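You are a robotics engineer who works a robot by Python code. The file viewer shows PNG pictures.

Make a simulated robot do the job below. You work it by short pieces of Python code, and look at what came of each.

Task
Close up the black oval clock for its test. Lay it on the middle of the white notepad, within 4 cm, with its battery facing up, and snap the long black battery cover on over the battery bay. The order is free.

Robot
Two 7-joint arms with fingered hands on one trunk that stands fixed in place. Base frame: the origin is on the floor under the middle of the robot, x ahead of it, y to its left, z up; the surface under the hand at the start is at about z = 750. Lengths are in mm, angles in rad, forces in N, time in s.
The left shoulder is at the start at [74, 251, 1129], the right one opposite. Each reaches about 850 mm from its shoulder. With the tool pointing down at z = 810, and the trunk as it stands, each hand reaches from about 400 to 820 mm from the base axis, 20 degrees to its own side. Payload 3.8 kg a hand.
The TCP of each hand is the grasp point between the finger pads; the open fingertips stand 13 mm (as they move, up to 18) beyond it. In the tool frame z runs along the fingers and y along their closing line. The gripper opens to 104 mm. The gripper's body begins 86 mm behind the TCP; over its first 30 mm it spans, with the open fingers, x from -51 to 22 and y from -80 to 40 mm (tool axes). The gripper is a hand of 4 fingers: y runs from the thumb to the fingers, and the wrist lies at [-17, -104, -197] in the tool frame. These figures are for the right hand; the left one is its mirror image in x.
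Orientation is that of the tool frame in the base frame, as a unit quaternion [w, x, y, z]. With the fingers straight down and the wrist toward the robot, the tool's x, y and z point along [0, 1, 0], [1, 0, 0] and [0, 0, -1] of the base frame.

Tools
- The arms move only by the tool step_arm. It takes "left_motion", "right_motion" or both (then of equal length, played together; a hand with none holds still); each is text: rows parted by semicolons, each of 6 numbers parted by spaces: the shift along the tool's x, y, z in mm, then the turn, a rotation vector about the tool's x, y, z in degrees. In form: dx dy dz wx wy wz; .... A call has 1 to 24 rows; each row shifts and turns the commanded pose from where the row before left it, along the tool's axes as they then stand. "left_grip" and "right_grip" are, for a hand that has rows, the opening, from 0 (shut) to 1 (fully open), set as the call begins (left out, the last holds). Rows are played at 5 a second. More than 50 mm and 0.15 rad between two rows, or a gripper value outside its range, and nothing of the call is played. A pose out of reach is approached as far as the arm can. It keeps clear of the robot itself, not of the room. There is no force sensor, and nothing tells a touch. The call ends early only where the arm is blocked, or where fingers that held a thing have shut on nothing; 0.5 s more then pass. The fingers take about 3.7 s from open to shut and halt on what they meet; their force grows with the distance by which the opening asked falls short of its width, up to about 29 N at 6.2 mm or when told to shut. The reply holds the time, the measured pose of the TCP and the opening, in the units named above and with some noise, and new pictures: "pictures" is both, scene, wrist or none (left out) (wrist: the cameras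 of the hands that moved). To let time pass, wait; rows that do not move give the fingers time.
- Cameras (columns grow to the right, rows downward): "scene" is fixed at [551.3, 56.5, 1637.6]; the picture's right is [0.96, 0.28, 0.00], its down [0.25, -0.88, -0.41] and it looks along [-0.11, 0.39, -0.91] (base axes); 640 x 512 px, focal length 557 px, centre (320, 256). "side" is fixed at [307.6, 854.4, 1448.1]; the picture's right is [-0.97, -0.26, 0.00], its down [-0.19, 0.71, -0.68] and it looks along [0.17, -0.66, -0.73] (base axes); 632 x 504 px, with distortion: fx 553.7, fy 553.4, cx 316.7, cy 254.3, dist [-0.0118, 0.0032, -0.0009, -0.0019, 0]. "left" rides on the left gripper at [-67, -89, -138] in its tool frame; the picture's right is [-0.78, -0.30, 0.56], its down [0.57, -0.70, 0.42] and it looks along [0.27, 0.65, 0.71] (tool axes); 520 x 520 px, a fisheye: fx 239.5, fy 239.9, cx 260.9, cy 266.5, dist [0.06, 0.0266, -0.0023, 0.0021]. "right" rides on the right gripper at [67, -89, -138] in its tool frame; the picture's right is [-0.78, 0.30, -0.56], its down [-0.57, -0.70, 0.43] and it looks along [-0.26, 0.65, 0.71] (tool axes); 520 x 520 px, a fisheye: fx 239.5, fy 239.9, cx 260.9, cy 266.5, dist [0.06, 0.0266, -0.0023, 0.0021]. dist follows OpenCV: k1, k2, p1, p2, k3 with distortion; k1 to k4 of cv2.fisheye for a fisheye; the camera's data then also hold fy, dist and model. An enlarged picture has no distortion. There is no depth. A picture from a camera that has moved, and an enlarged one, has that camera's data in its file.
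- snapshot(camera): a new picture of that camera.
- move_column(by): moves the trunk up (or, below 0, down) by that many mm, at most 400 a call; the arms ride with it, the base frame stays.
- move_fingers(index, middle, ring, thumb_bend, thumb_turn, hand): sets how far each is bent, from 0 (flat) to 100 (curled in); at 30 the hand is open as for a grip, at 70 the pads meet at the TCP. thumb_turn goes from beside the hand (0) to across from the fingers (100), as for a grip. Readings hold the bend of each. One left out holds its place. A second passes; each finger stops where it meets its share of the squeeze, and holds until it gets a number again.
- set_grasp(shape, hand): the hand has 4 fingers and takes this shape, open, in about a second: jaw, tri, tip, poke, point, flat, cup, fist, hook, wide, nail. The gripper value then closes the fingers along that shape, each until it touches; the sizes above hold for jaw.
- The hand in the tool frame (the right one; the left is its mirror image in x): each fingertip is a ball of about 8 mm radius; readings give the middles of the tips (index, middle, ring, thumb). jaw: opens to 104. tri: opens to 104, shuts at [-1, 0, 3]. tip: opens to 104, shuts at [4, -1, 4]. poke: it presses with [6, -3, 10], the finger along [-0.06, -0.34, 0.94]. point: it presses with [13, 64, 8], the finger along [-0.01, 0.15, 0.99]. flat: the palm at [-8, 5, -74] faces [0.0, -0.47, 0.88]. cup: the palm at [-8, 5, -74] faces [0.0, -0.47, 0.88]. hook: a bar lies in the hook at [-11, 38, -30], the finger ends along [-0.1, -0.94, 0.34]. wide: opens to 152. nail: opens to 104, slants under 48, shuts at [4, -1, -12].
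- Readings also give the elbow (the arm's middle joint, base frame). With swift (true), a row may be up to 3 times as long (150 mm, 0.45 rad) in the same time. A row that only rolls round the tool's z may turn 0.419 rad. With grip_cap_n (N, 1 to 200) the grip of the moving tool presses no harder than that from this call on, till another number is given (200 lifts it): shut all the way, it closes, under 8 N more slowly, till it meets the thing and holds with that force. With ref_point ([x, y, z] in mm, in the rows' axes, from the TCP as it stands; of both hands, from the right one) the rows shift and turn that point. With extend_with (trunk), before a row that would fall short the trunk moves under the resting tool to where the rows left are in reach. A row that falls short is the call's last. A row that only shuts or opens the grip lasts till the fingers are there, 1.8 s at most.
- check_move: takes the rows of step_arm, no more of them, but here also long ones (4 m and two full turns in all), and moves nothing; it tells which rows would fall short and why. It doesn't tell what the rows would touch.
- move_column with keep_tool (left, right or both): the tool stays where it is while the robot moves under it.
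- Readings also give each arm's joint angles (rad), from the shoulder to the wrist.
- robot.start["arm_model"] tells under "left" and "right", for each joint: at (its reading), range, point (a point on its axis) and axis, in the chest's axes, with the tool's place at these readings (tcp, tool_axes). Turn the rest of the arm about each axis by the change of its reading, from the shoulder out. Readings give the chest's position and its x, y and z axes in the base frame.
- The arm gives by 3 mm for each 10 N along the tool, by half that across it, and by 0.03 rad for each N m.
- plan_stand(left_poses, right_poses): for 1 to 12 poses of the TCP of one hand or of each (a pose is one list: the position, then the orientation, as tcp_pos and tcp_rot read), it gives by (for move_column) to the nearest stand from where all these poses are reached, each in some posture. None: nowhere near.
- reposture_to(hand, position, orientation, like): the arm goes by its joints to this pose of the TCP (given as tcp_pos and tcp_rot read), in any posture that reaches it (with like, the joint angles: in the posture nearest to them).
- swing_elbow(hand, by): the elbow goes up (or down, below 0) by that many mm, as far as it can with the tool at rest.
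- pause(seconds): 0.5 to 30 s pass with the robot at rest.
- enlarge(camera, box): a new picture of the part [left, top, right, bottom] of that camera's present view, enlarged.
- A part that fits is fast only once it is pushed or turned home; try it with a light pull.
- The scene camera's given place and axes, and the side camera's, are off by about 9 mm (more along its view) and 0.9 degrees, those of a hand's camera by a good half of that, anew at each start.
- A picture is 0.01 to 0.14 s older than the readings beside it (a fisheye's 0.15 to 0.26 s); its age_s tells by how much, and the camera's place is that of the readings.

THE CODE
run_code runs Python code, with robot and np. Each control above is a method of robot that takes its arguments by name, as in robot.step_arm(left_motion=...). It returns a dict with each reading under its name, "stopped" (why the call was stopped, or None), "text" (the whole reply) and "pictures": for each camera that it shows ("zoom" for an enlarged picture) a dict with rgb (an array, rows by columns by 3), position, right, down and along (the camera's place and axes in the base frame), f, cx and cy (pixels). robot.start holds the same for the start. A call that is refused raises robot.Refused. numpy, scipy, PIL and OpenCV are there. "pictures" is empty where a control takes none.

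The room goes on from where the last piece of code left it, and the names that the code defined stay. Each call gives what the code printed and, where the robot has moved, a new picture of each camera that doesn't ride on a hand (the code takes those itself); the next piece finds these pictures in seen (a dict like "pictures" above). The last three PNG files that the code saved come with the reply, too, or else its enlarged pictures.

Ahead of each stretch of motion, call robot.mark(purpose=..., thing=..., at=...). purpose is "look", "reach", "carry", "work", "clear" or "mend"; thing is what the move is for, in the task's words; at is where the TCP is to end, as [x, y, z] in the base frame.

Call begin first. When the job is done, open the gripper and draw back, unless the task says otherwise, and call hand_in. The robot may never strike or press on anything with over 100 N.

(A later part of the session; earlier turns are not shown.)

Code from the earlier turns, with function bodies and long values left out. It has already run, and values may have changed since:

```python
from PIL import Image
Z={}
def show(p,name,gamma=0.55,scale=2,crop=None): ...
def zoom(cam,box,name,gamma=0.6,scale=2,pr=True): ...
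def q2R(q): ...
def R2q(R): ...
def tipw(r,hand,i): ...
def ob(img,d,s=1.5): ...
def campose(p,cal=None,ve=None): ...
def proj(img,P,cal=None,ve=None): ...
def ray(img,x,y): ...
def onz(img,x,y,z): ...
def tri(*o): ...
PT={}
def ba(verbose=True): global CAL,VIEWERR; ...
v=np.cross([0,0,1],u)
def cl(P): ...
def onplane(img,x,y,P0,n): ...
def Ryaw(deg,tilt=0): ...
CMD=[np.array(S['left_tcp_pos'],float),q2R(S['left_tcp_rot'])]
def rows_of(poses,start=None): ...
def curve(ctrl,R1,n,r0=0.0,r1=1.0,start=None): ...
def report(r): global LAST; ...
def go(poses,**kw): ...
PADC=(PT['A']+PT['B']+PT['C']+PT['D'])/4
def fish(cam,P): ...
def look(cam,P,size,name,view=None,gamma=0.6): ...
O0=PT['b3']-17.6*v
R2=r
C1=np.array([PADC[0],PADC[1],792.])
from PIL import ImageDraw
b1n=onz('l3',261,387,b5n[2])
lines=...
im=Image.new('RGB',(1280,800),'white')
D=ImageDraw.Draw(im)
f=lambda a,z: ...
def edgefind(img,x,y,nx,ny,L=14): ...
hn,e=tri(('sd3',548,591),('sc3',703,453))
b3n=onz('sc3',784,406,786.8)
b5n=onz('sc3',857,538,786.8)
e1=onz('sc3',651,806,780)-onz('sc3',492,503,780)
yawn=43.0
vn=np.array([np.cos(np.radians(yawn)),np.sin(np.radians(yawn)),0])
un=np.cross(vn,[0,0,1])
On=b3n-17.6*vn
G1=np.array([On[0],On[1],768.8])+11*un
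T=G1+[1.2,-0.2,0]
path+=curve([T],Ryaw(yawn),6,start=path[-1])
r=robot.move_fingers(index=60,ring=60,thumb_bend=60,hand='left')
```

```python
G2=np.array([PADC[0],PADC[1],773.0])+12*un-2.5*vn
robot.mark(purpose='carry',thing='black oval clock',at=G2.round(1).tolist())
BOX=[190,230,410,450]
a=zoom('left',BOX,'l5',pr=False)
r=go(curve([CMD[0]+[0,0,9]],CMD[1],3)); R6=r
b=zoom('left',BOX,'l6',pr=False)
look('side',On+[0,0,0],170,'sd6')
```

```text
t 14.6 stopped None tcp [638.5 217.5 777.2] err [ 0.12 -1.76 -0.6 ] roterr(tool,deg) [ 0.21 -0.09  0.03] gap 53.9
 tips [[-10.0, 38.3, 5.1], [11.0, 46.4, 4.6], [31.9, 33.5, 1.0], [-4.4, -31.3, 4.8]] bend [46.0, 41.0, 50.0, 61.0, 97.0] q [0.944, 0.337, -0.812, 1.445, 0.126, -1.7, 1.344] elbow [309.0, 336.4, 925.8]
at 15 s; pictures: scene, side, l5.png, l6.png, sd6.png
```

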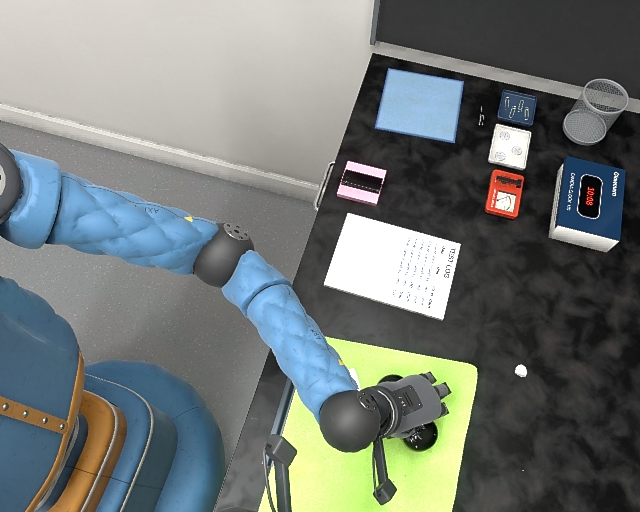

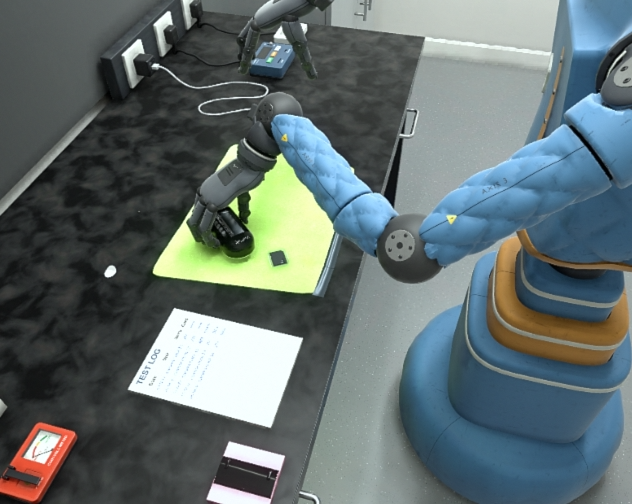

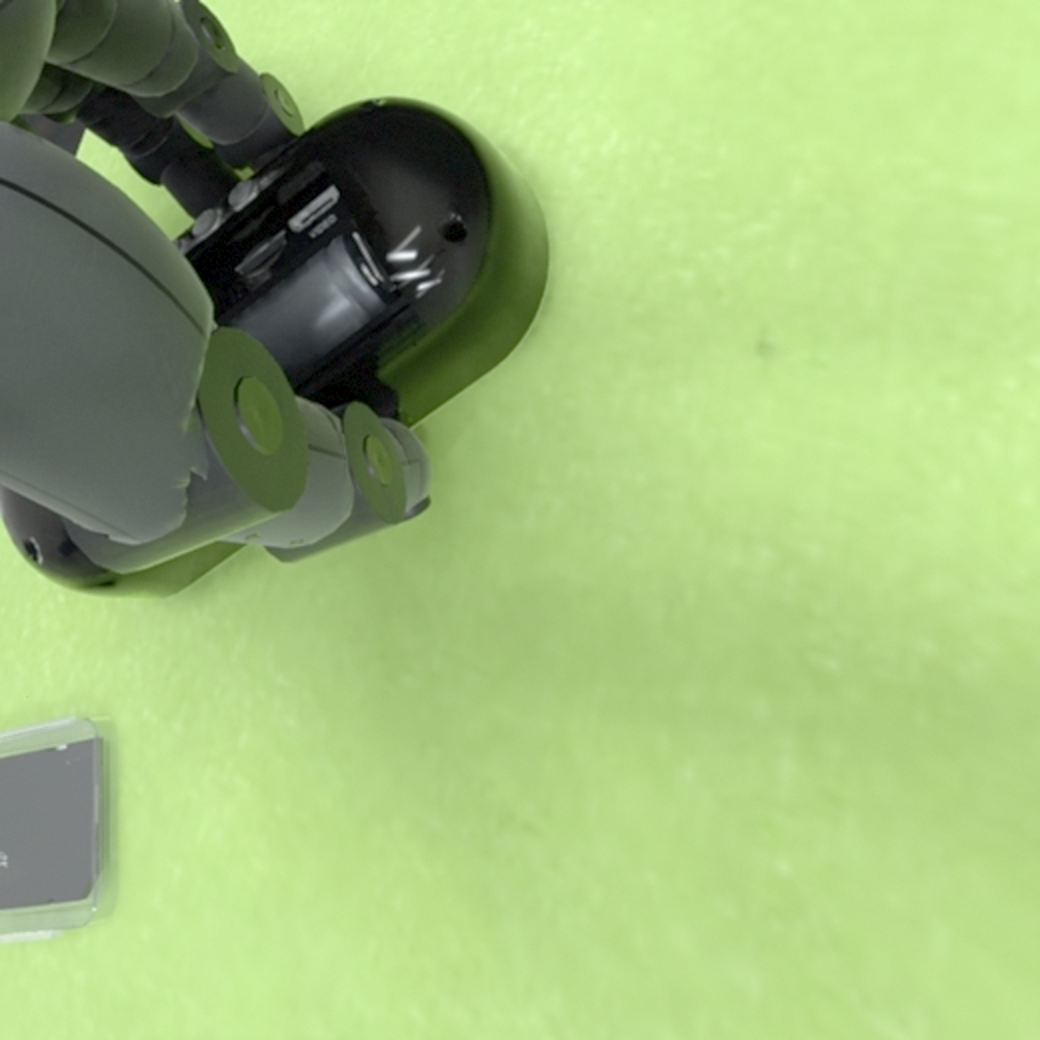

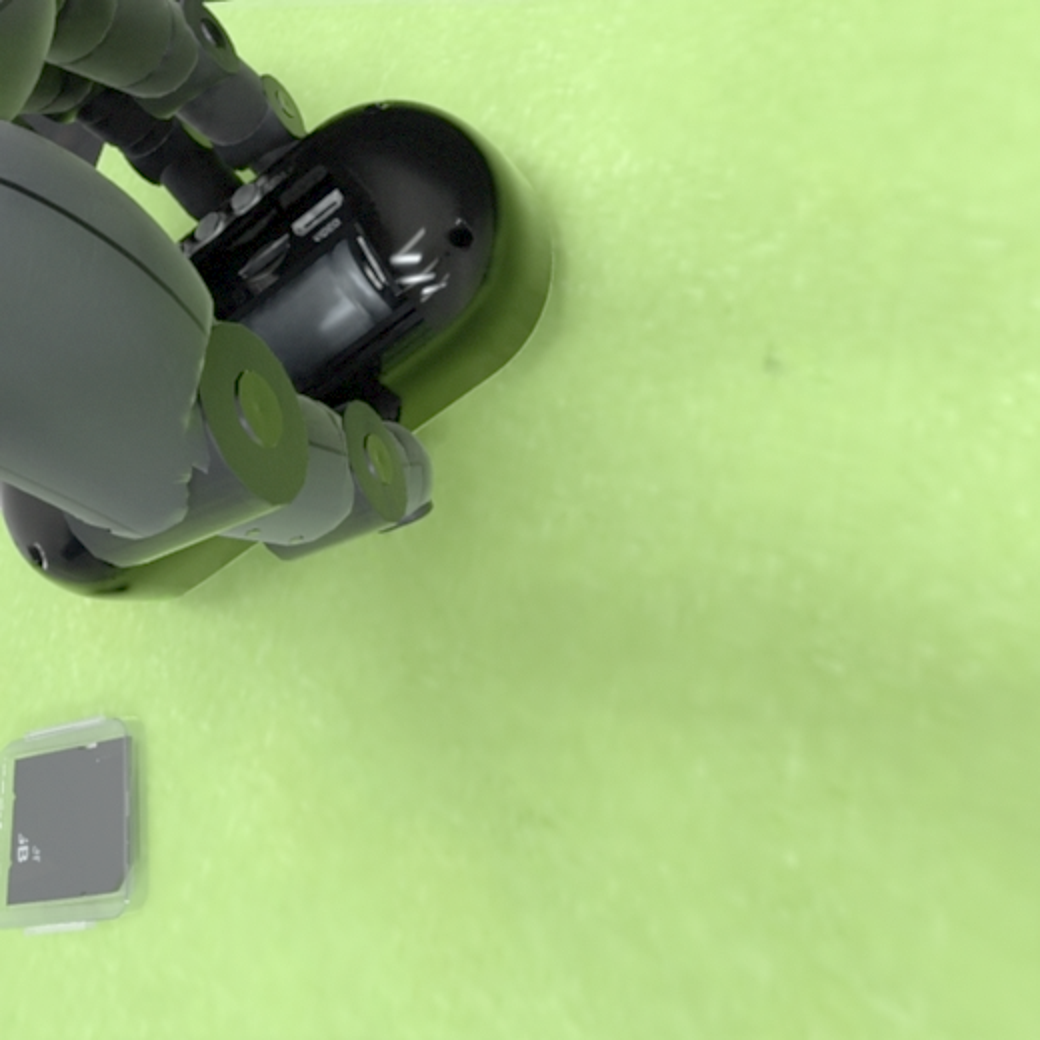

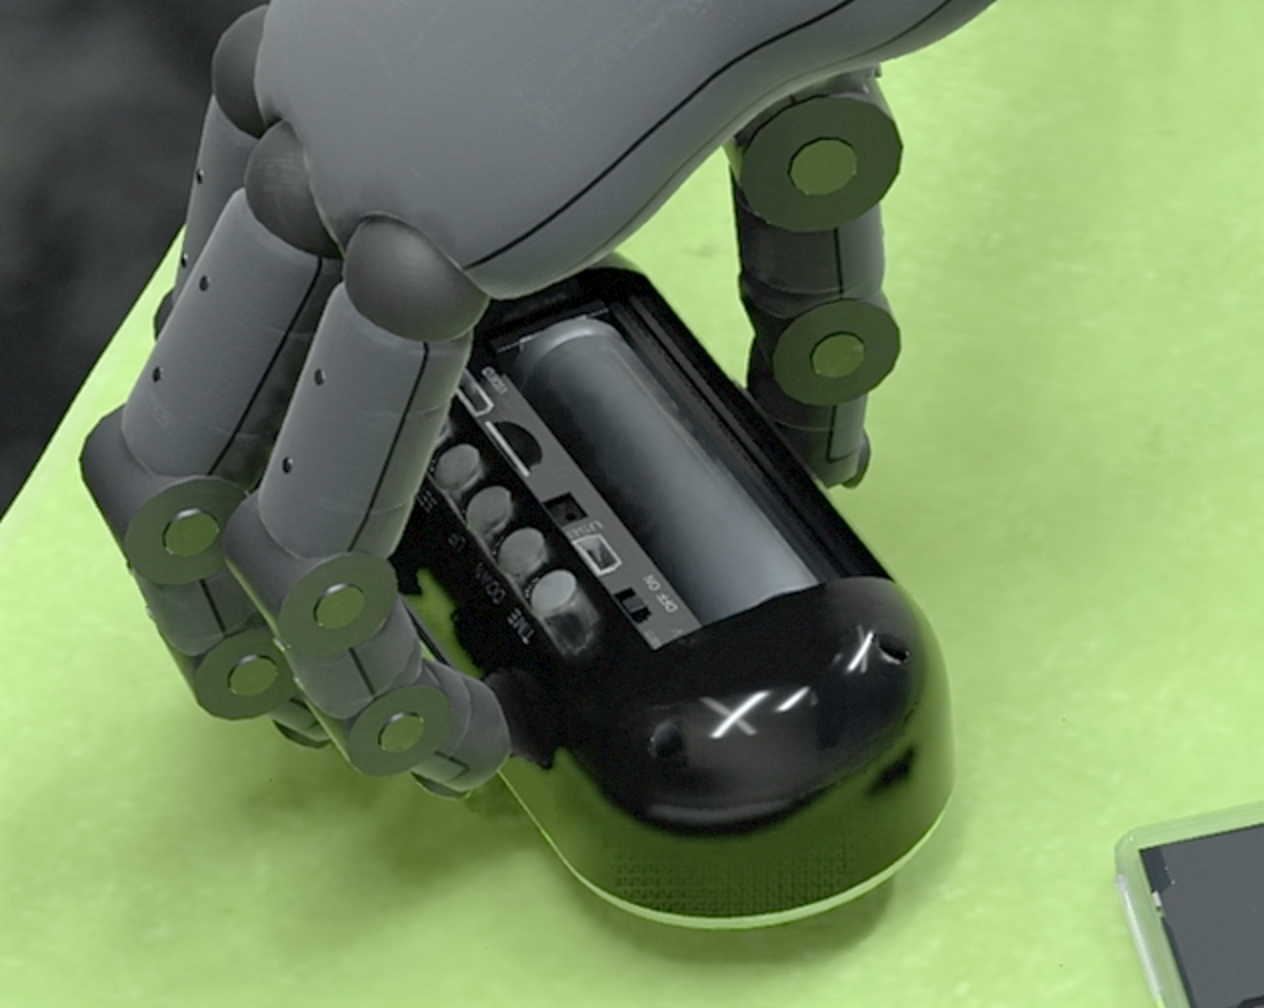

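```python
G2[2]=773.6
p0=CMD[0].copy()
path=curve([p0+[0,0,16],p0+[-10,35,20],G2+[10,-35,24],G2+[0,0,22],G2],CMD[1],16)
print([round(p[0][2]) for p in path])
r=go(path); R7=r
b=zoom('left',BOX,'l7',pr=False)
look('side',C1,170,'sd7')
```

```text
[780, 785, 789, 792, 793, 794, 795, 795, 795, 794, 793, 791, 788, 783, 776, 774]
t 18.0 stopped None tcp [563.2 462.8 775.3] err [ 1.33 -1.06  1.7 ] roterr(tool,deg) [ 0.32 -0.14  0.03] gap 53.9
 tips [[-10.0, 38.3, 5.1], [11.0, 46.4, 4.6], [31.9, 33.5, 1.0], [-4.4, -31.3, 4.8]] bend [46.0, 41.0, 50.0, 61.0, 97.0] q [0.621, 0.939, -0.532, 1.703, 0.433, -1.414, 1.187] elbow [189.4, 501.6, 962.3]
at 18 s; pictures: scene, side, l7.png, sd7.png
```

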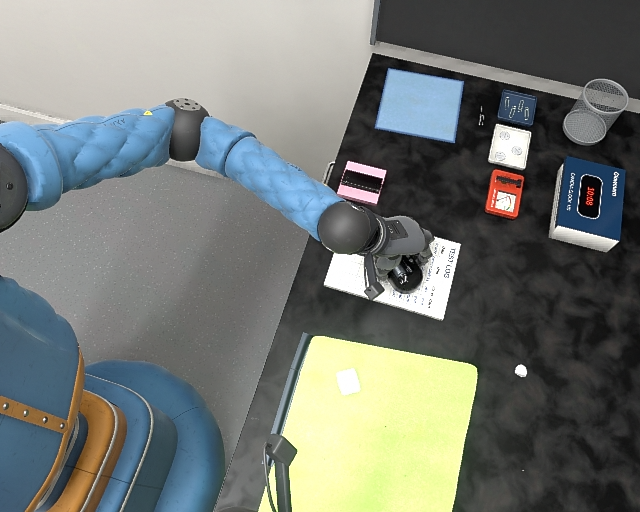

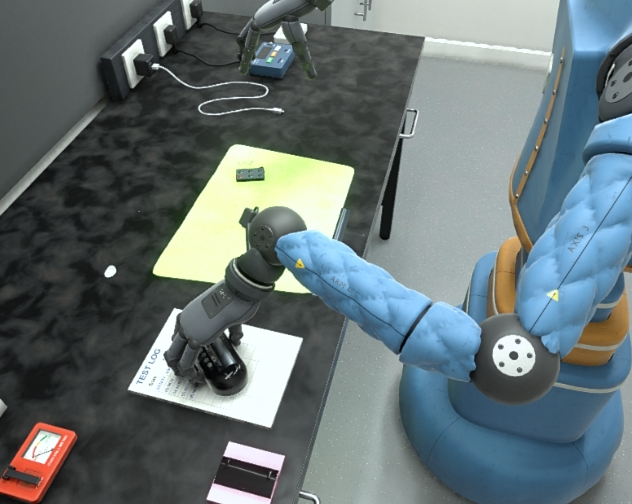

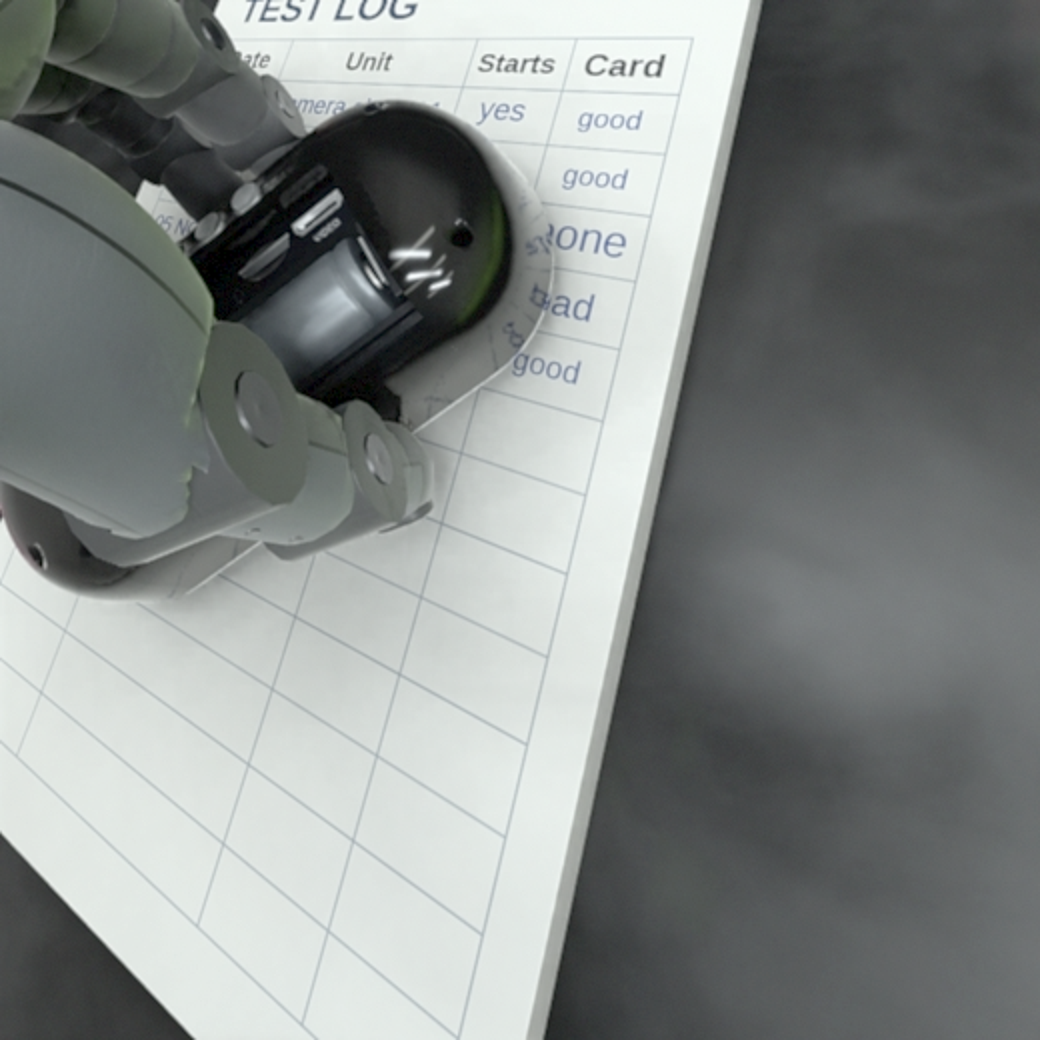

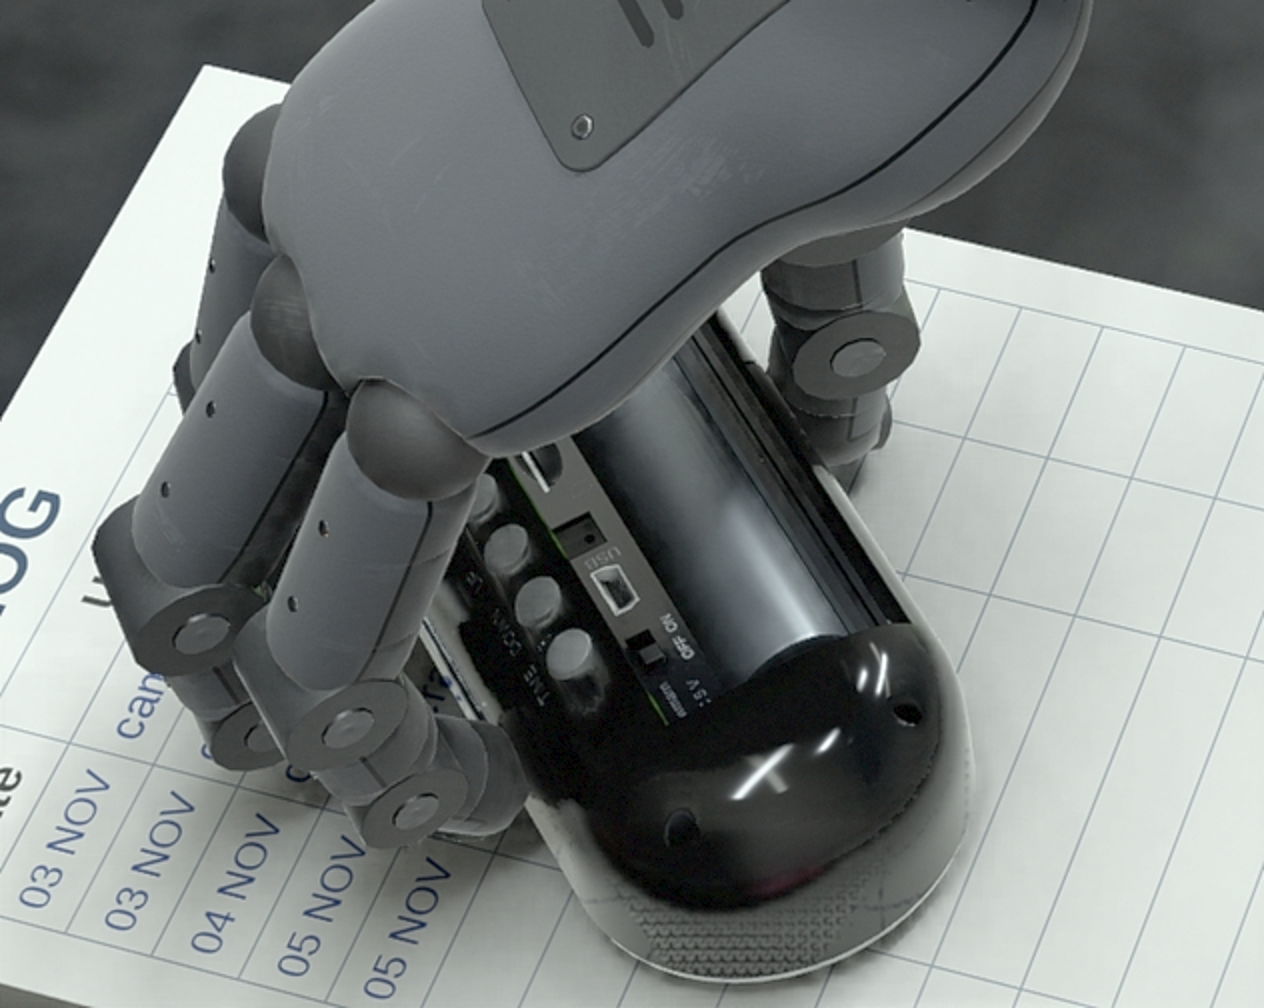

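```python
Z['l7']['view']='left7'
r=go([(CMD[0]+[0,0,-1.3],CMD[1])])
robot.mark(purpose='clear',thing='black oval clock',at=(CMD[0]+[0,0,55]).round(1).tolist())
r=robot.move_fingers(index=37,ring=39,thumb_bend=42,hand='left'); report(r)
look('side',C1,170,'sd8')
look('left',C1-[0,0,10],170,'l8',view='left8')
```

```text
t 18.4 stopped None tcp [563.6 463.3 774.3] err [ 1.73 -0.56  2.  ] roterr(tool,deg) [ 0.32 -0.14  0.03] gap 53.8
 tips [[-10.0, 38.3, 5.1], [11.0, 46.4, 4.6], [31.9, 33.5, 1.0], [-4.4, -31.3, 4.8]] bend [46.0, 41.0, 50.0, 61.0, 97.0] q [0.62, 0.939, -0.532, 1.7, 0.433, -1.408, 1.185] elbow [189.4, 501.6, 962.3]
t 19.7 stopped None tcp [562.8 464.3 772.8] err [0.93 0.44 0.5 ] roterr(tool,deg) [ 0.11 -0.05  0.03] gap 81.9
 tips [[-11.2, 50.7, 3.8], [11.0, 46.4, 4.6], [33.7, 48.0, 1.4], [-0.9, -46.5, 3.2]] bend [37.0, 41.0, 39.0, 41.0, 99.0] q [0.618, 0.937, -0.534, 1.698, 0.428, -1.407, 1.187] elbow [187.5, 502.3, 959.0]
at 20 s; pictures: scene, side, sd8.png, l8.png
```

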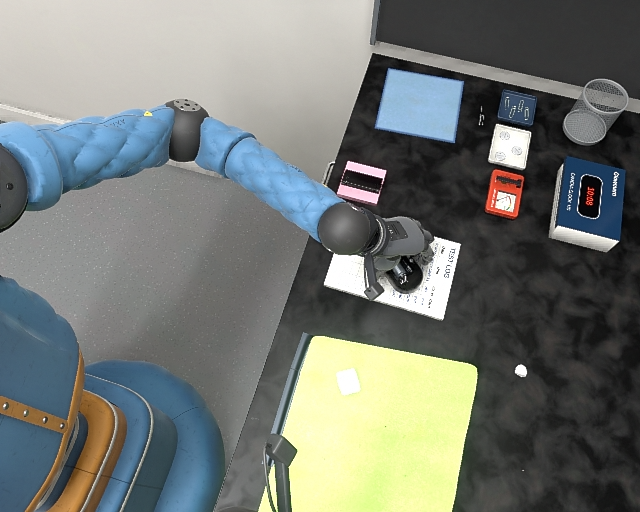

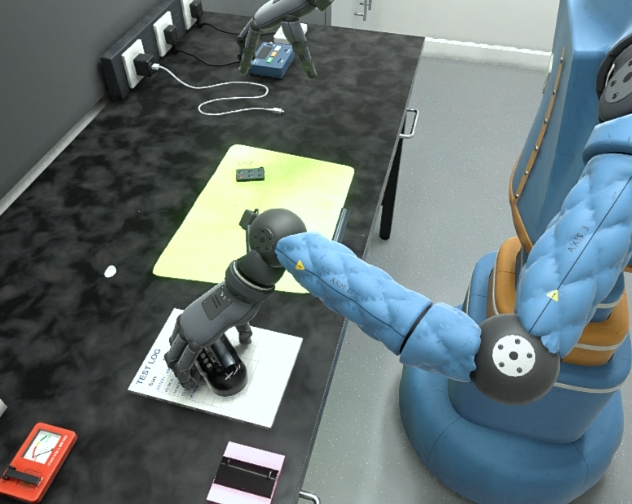

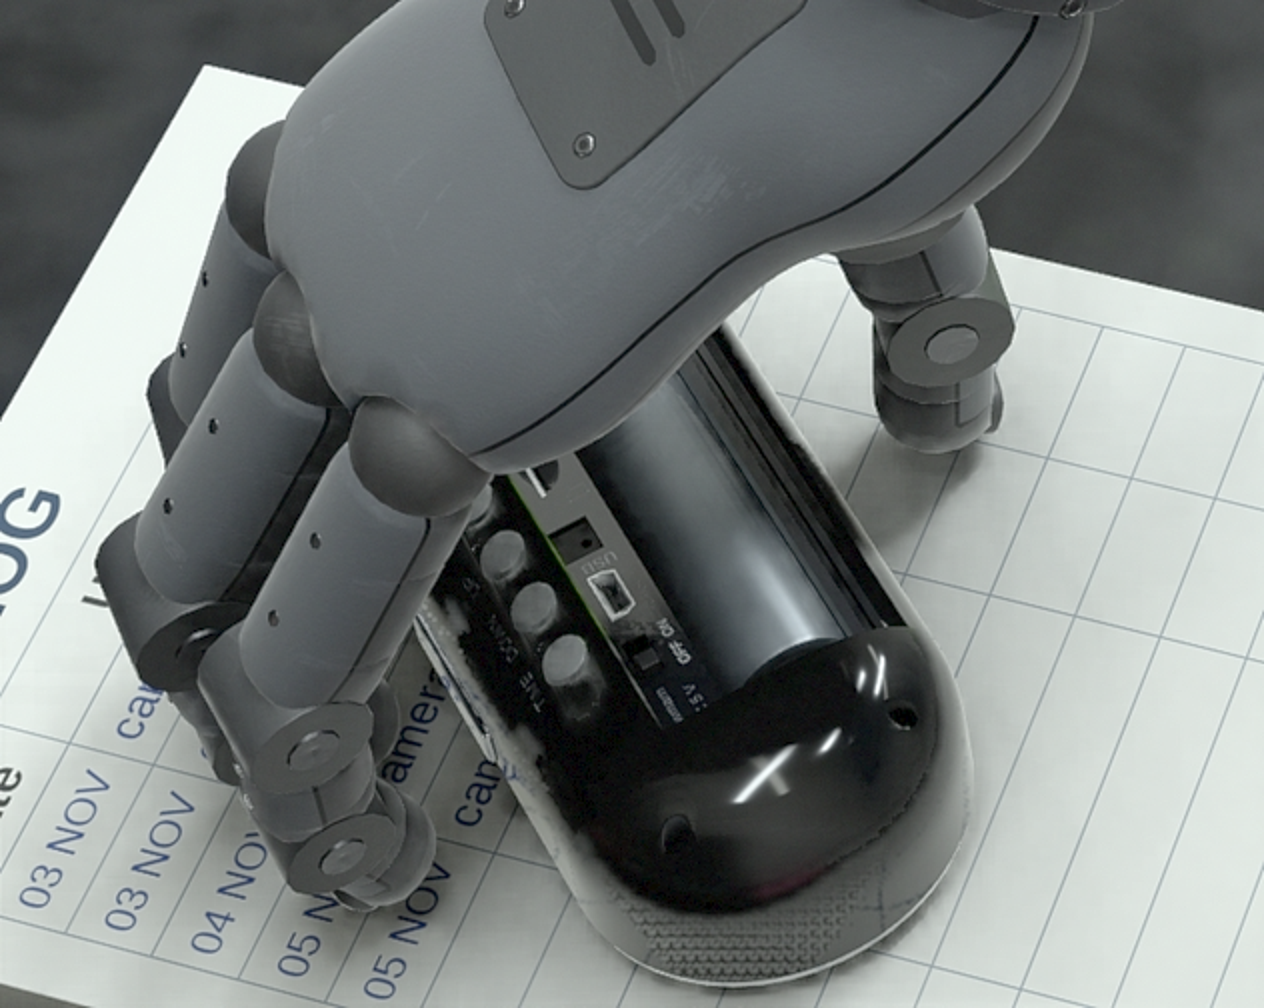

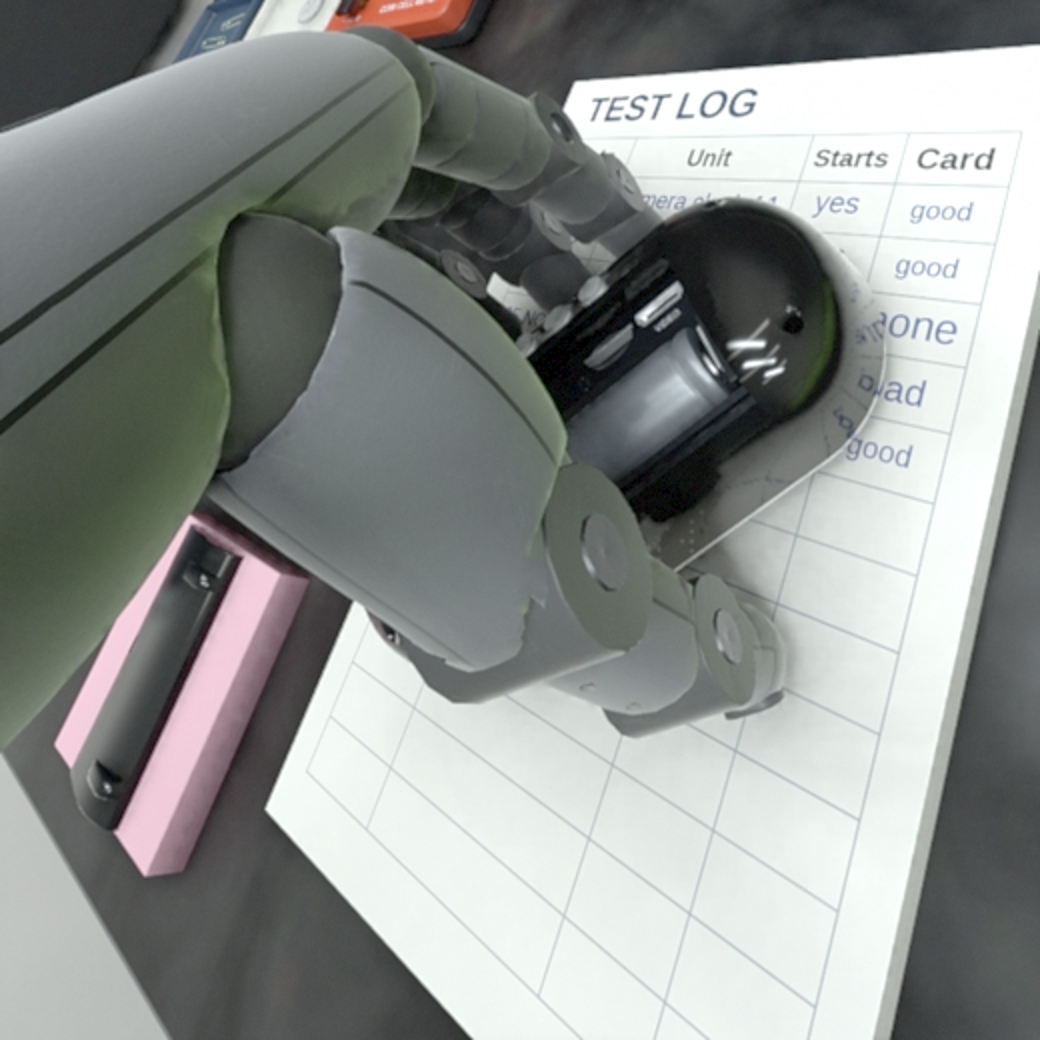

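```python
look('left',[459.6,615,762],95,'l8c',view='left8',gamma=0.5)
look('left',(PT['D']+PT['gD'])/2+[0,20,0],110,'l8d',view='left8',gamma=1)
look('left',(PT['C']+PT['gC'])/2,110,'l8e',view='left8',gamma=1)
```

```text
at 20 s; pictures: l8c.png, l8d.png, l8e.png
```

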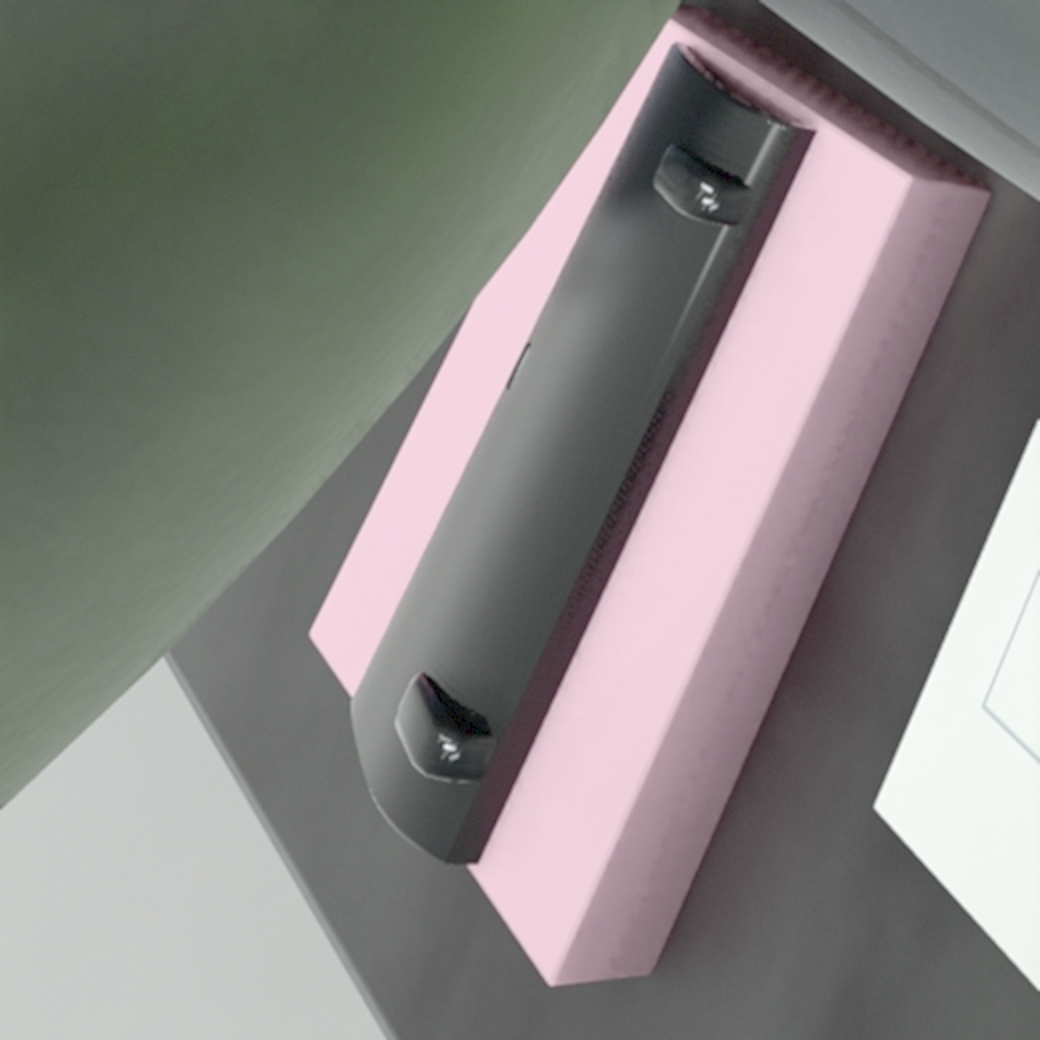

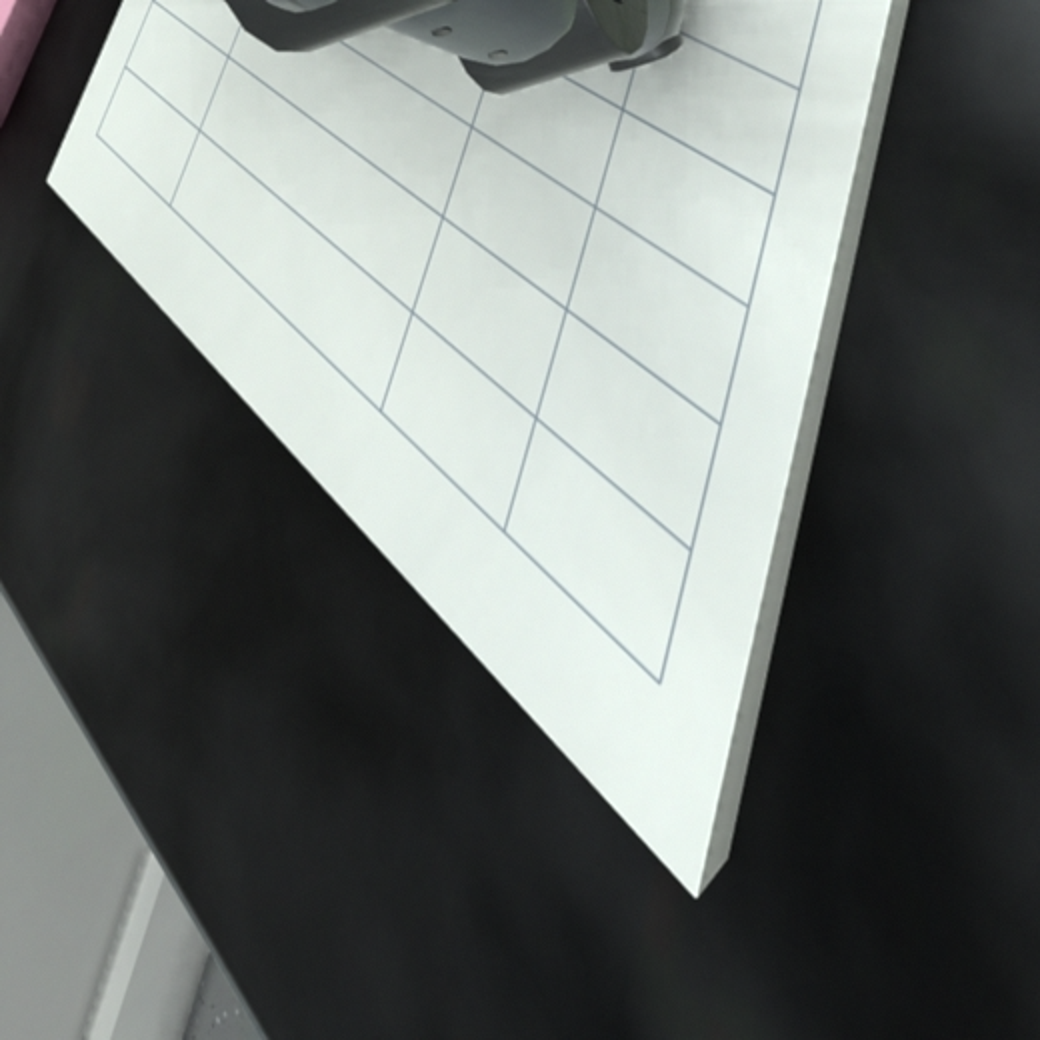

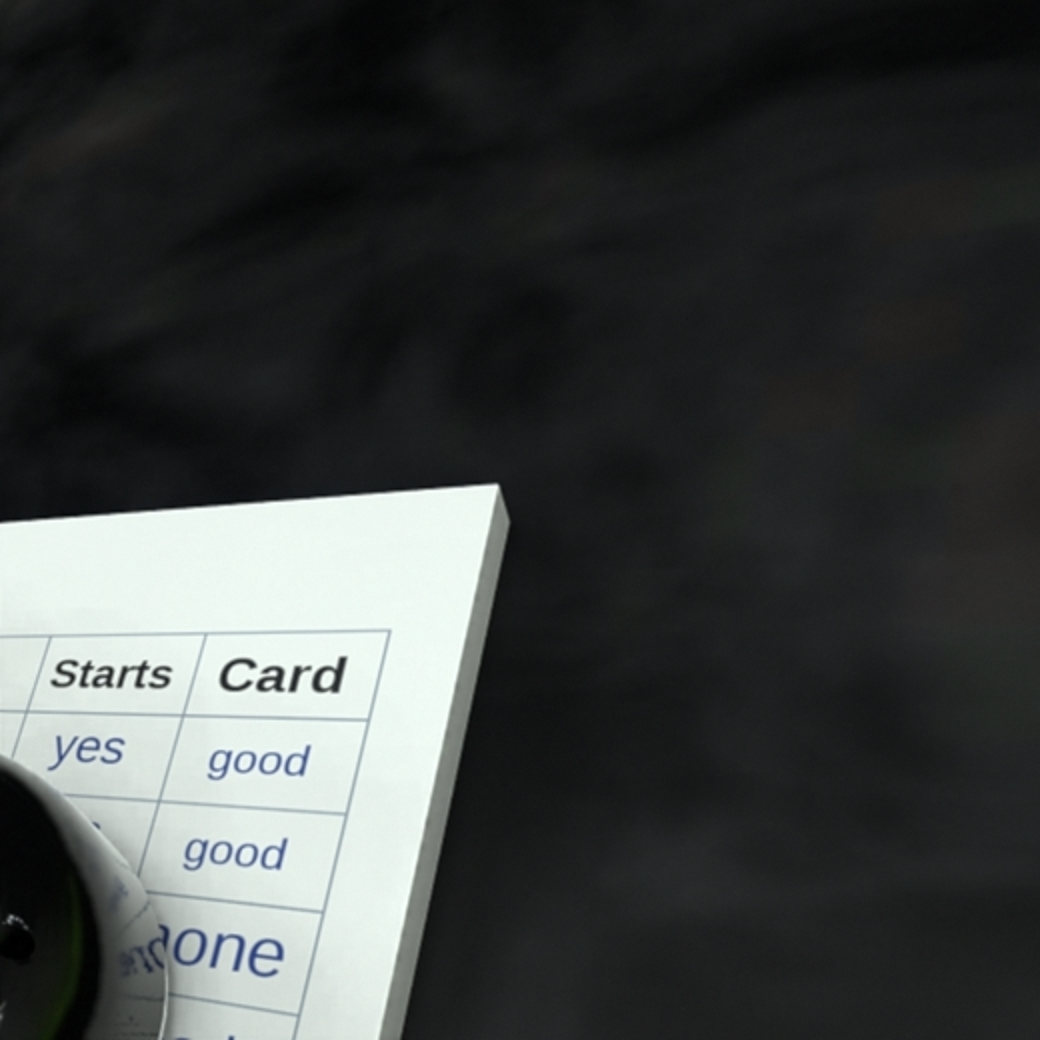

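```python
ob('l8c',dict(pA=(309,636),pC=(911,176),pD=(552,987),pDb=(651,975),A=(873,807),gA=(984,707),cD=(479,862),cC=(816,130),cDt=(450,863),cCt=(796,126)),2.5)
ob('sc_cover',dict(pA=(416,158),cC=(906,693),cDt=(303,520),cCt=(910,677)),2)
ob('sd_cover',dict(cDt=(1077,550),cCt=(327,352)),2)
ob('l8d',dict(A=(47,181),gA=(97,135),gD=(660,683),D=(696,899),Db=(729,857)),2)
ob('l8e',dict(C=(498,484),Cb=(510,522),gC=(390,630)),2)
ba()
COV=np.array([(PT['cA'][0]+PT['cB'][0])/2,(PT['cA'][1]+PT['cD'][1])/2,PT['pD'][2]]);print(COV)
pre2=np.array([COV[0]-4,COV[1]+1,815])
p0=CMD[0].copy()
path=curve([p0+[0,0,50],p0+[0,0,85],p0+[0,0,85],pre2+[0,0,35],pre2],Ryaw(90),17,r0=0.28)
for p in path: print(p[0],np.degrees(np.arctan2(p[1][1,1],p[1][0,1])).round(1))
print(robot.check_move(left_motion=rows_of(path))['text'])
```

```text
cost 72.8681645071682 dof 191
scene [ -6.57  -3.52 -11.19] [ 0.75 -0.05 -0.49]
side [-1.63  2.14 -2.41] [0.32 0.   0.05]
left [ 0.49 -0.31  5.06] [ 0.17  0.2  -0.3 ]
right [ 1.15 -0.41  4.58] [-0.12  0.33 -0.09]
A [452.56 549.98 758.82] [0.51 0.52 0.68] 
Ab [452.49 549.96 751.16] [0.54 0.53 0.71] 
B [662.42 546.75 758.83] [0.62 0.55 0.69] 
C [660.04 398.67 758.92] [0.53 0.52 0.67] 
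Cb [660.07 398.62 751.06] [0.56 0.53 0.71] 
D [450.24 402.07 758.74] [0.47 0.52 0.67] 
Db [450.56 401.9  751.05] [0.48 0.52 0.69] 
Lix [ 425.6   467.   1013.74] [0.67 0.69 0.8 ] [ 0.13  0.18 -0.1 ]
Lix1 [670.84 241.4  826.44] [0.75 0.87 0.88] [0.11 0.27 0.3 ]
Lmd [ 425.97  490.21 1013.03] [0.67 0.68 0.76] [-0.16  0.89  0.16]
Lmd1 [656.25 257.73 826.59] [0.74 0.89 0.87] [0.02 0.45 0.48]
Lrg [ 426.62  513.61 1016.22] [0.72 0.82 0.89] [ 0.22  0.18 -0.08]
Lrg1 [641.21 274.62 830.53] [0.74 0.84 0.85] [ 0.08  0.52 -0.44]
Lth [ 306.91  479.29 1015.53] [0.61 0.7  0.76] [ 0.51  0.72 -0.37]
Lth1 [593.8  185.09 827.39] [0.74 0.87 0.85] [ 0.03  0.27 -0.28]
Rix [655.73  34.88 971.32] [0.78 0.92 0.8 ] [-0.66 -0.41  0.23]
Rth [537.24  23.12 973.15] [0.76 0.93 0.81] [-0.26 -0.17  0.18]
b1 [626.87 246.81 787.01] [0.49 0.55 0.65] 
b2 [633.41 239.64 787.01] [0.49 0.55 0.65] 
b3 [639.91 232.4  787.09] [0.5  0.55 0.66] 
b4 [646.39 225.26 787.07] [0.51 0.56 0.66] 
b5 [652.91 218.06 787.11] [0.51 0.56 0.67] 
cA [423.94 638.48 762.25] [0.57 0.58 0.82] 
cB [497.21 638.33 762.52] [0.58 0.56 0.8 ] 
cC [497.24 603.02 761.26] [0.56 0.74 0.88] 
cCt [497.32 603.66 763.57] [0.55 0.53 0.73] 
cD [424.01 603.21 761.32] [0.55 0.58 0.75] 
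cDt [423.97 603.72 763.97] [0.54 0.55 0.73] 
gA [464.9  540.83 758.84] [0.5  0.52 0.68] 
gB [641.3  537.95 758.86] [0.6  0.54 0.68] 
gC [639.35 407.74 758.88] [0.52 0.51 0.67] 
gD [462.97 410.6  758.87] [0.47 0.51 0.67] 
hole [631.72 224.53 779.87] [0.5  0.56 0.67] 
pA [422.71 658.5  760.95] [0.61 0.67 0.74] 
pB [498.64 658.27 760.85] [0.6  0.57 0.74] 
pC [498.51 582.52 760.9 ] [0.53 0.52 0.71] 
pD [422.69 582.76 760.95] [0.52 0.54 0.71] 
pDb [422.69 582.6  751.17] [0.53 0.57 0.71] 
rO [636.46  50.72 760.54] [0.66 0.77 1.11] 
rdot [653.44  60.79 760.52] [0.76 0.78 1.61] 
rp [672.46  65.88 761.23] [0.72 0.75 1.12] 
[460.57 620.85 760.95]
[561.87 463.86 774.49] 43.0
[561.87 463.86 781.  ] 43.0
[561.85 463.89 791.59] 43.0
[561.63 464.21 805.9 ] 43.0
[560.21 466.35 823.23] 43.0
[553.85 475.88 839.35] 44.2
[542.34 493.15 846.65] 46.8
[529.45 512.51 848.54] 50.7
[516.28 532.27 847.9 ] 55.6
[503.38 551.62 845.78] 61.2
[491.22 569.87 842.6 ] 67.2
[480.24 586.34 838.59] 73.2
[470.86 600.41 833.87] 78.7
[463.51 611.45 828.49] 83.4
[458.66 618.72 822.58] 87.0
[456.74 621.6  817.17] 89.2
[456.57 621.85 815.  ] 90.0
every row is in reach
left fingertips at the last pose, as now bent (base frame): [[468.0, 672.0, 810.0], [446.0, 668.0, 810.0], [423.0, 670.0, 813.0], [457.0, 576.0, 811.0]]
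at 20 s; pictures: scene, side
```

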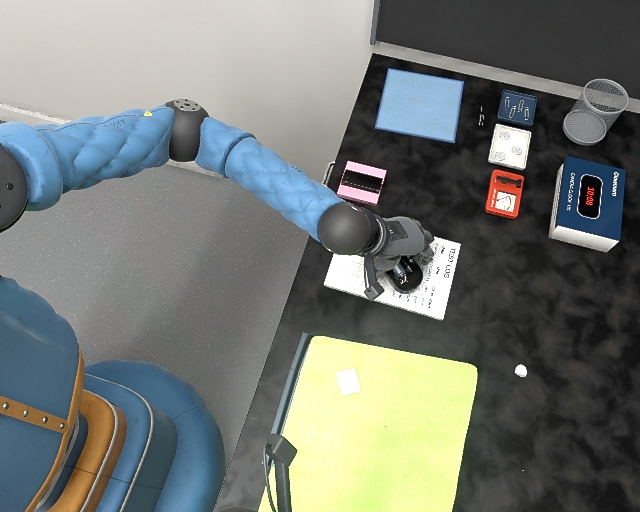

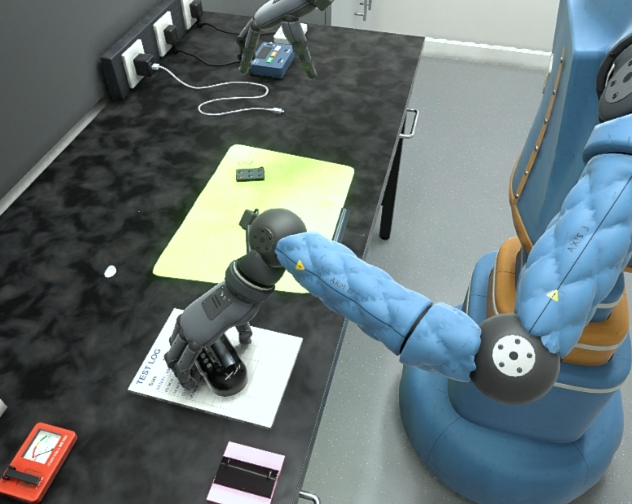

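```python
robot.mark(purpose='reach',thing='long black battery cover',at=[round(pre2[0],1),round(pre2[1],1),765.0])
r=go(path)
r=robot.set_grasp(shape='nail',hand='left'); report(r); R9=r
look('left',COV,120,'l9',view='left9')
look('side',C1,160,'sd9')
look('scene',C1,160,'sc9')
```

```text
t 23.6 stopped None tcp [455.9 621.4 814.1] err [-0.67 -0.45 -0.9 ] roterr(tool,deg) [0.23 0.11 0.23] gap 81.6
 tips [[-11.2, 50.7, 3.8], [11.0, 46.4, 4.6], [33.7, 48.0, 1.4], [-0.3, -45.0, 3.5]] bend [37.0, 41.0, 39.0, 41.0, 99.0] q [0.424, 1.169, -0.274, 1.655, 0.548, -1.723, 1.686] elbow [136.2, 543.5, 1008.3]
t 24.5 stopped None tcp [455.9 621.4 814.2] err [-0.67 -0.45 -0.8 ] roterr(tool,deg) [0.23 0.11 0.23] gap 103.7
 tips [[-11.7, 58.3, 3.6], [10.7, -3.3, -40.7], [30.4, -7.3, -50.8], [-0.2, -60.0, 1.0]] bend [31.0, 90.0, 93.0, 30.0, 97.0] q [0.424, 1.169, -0.274, 1.656, 0.548, -1.723, 1.686] elbow [136.2, 543.5, 1008.3]
at 25 s; pictures: scene, side, l9.png, sd9.png, sc9.png
```

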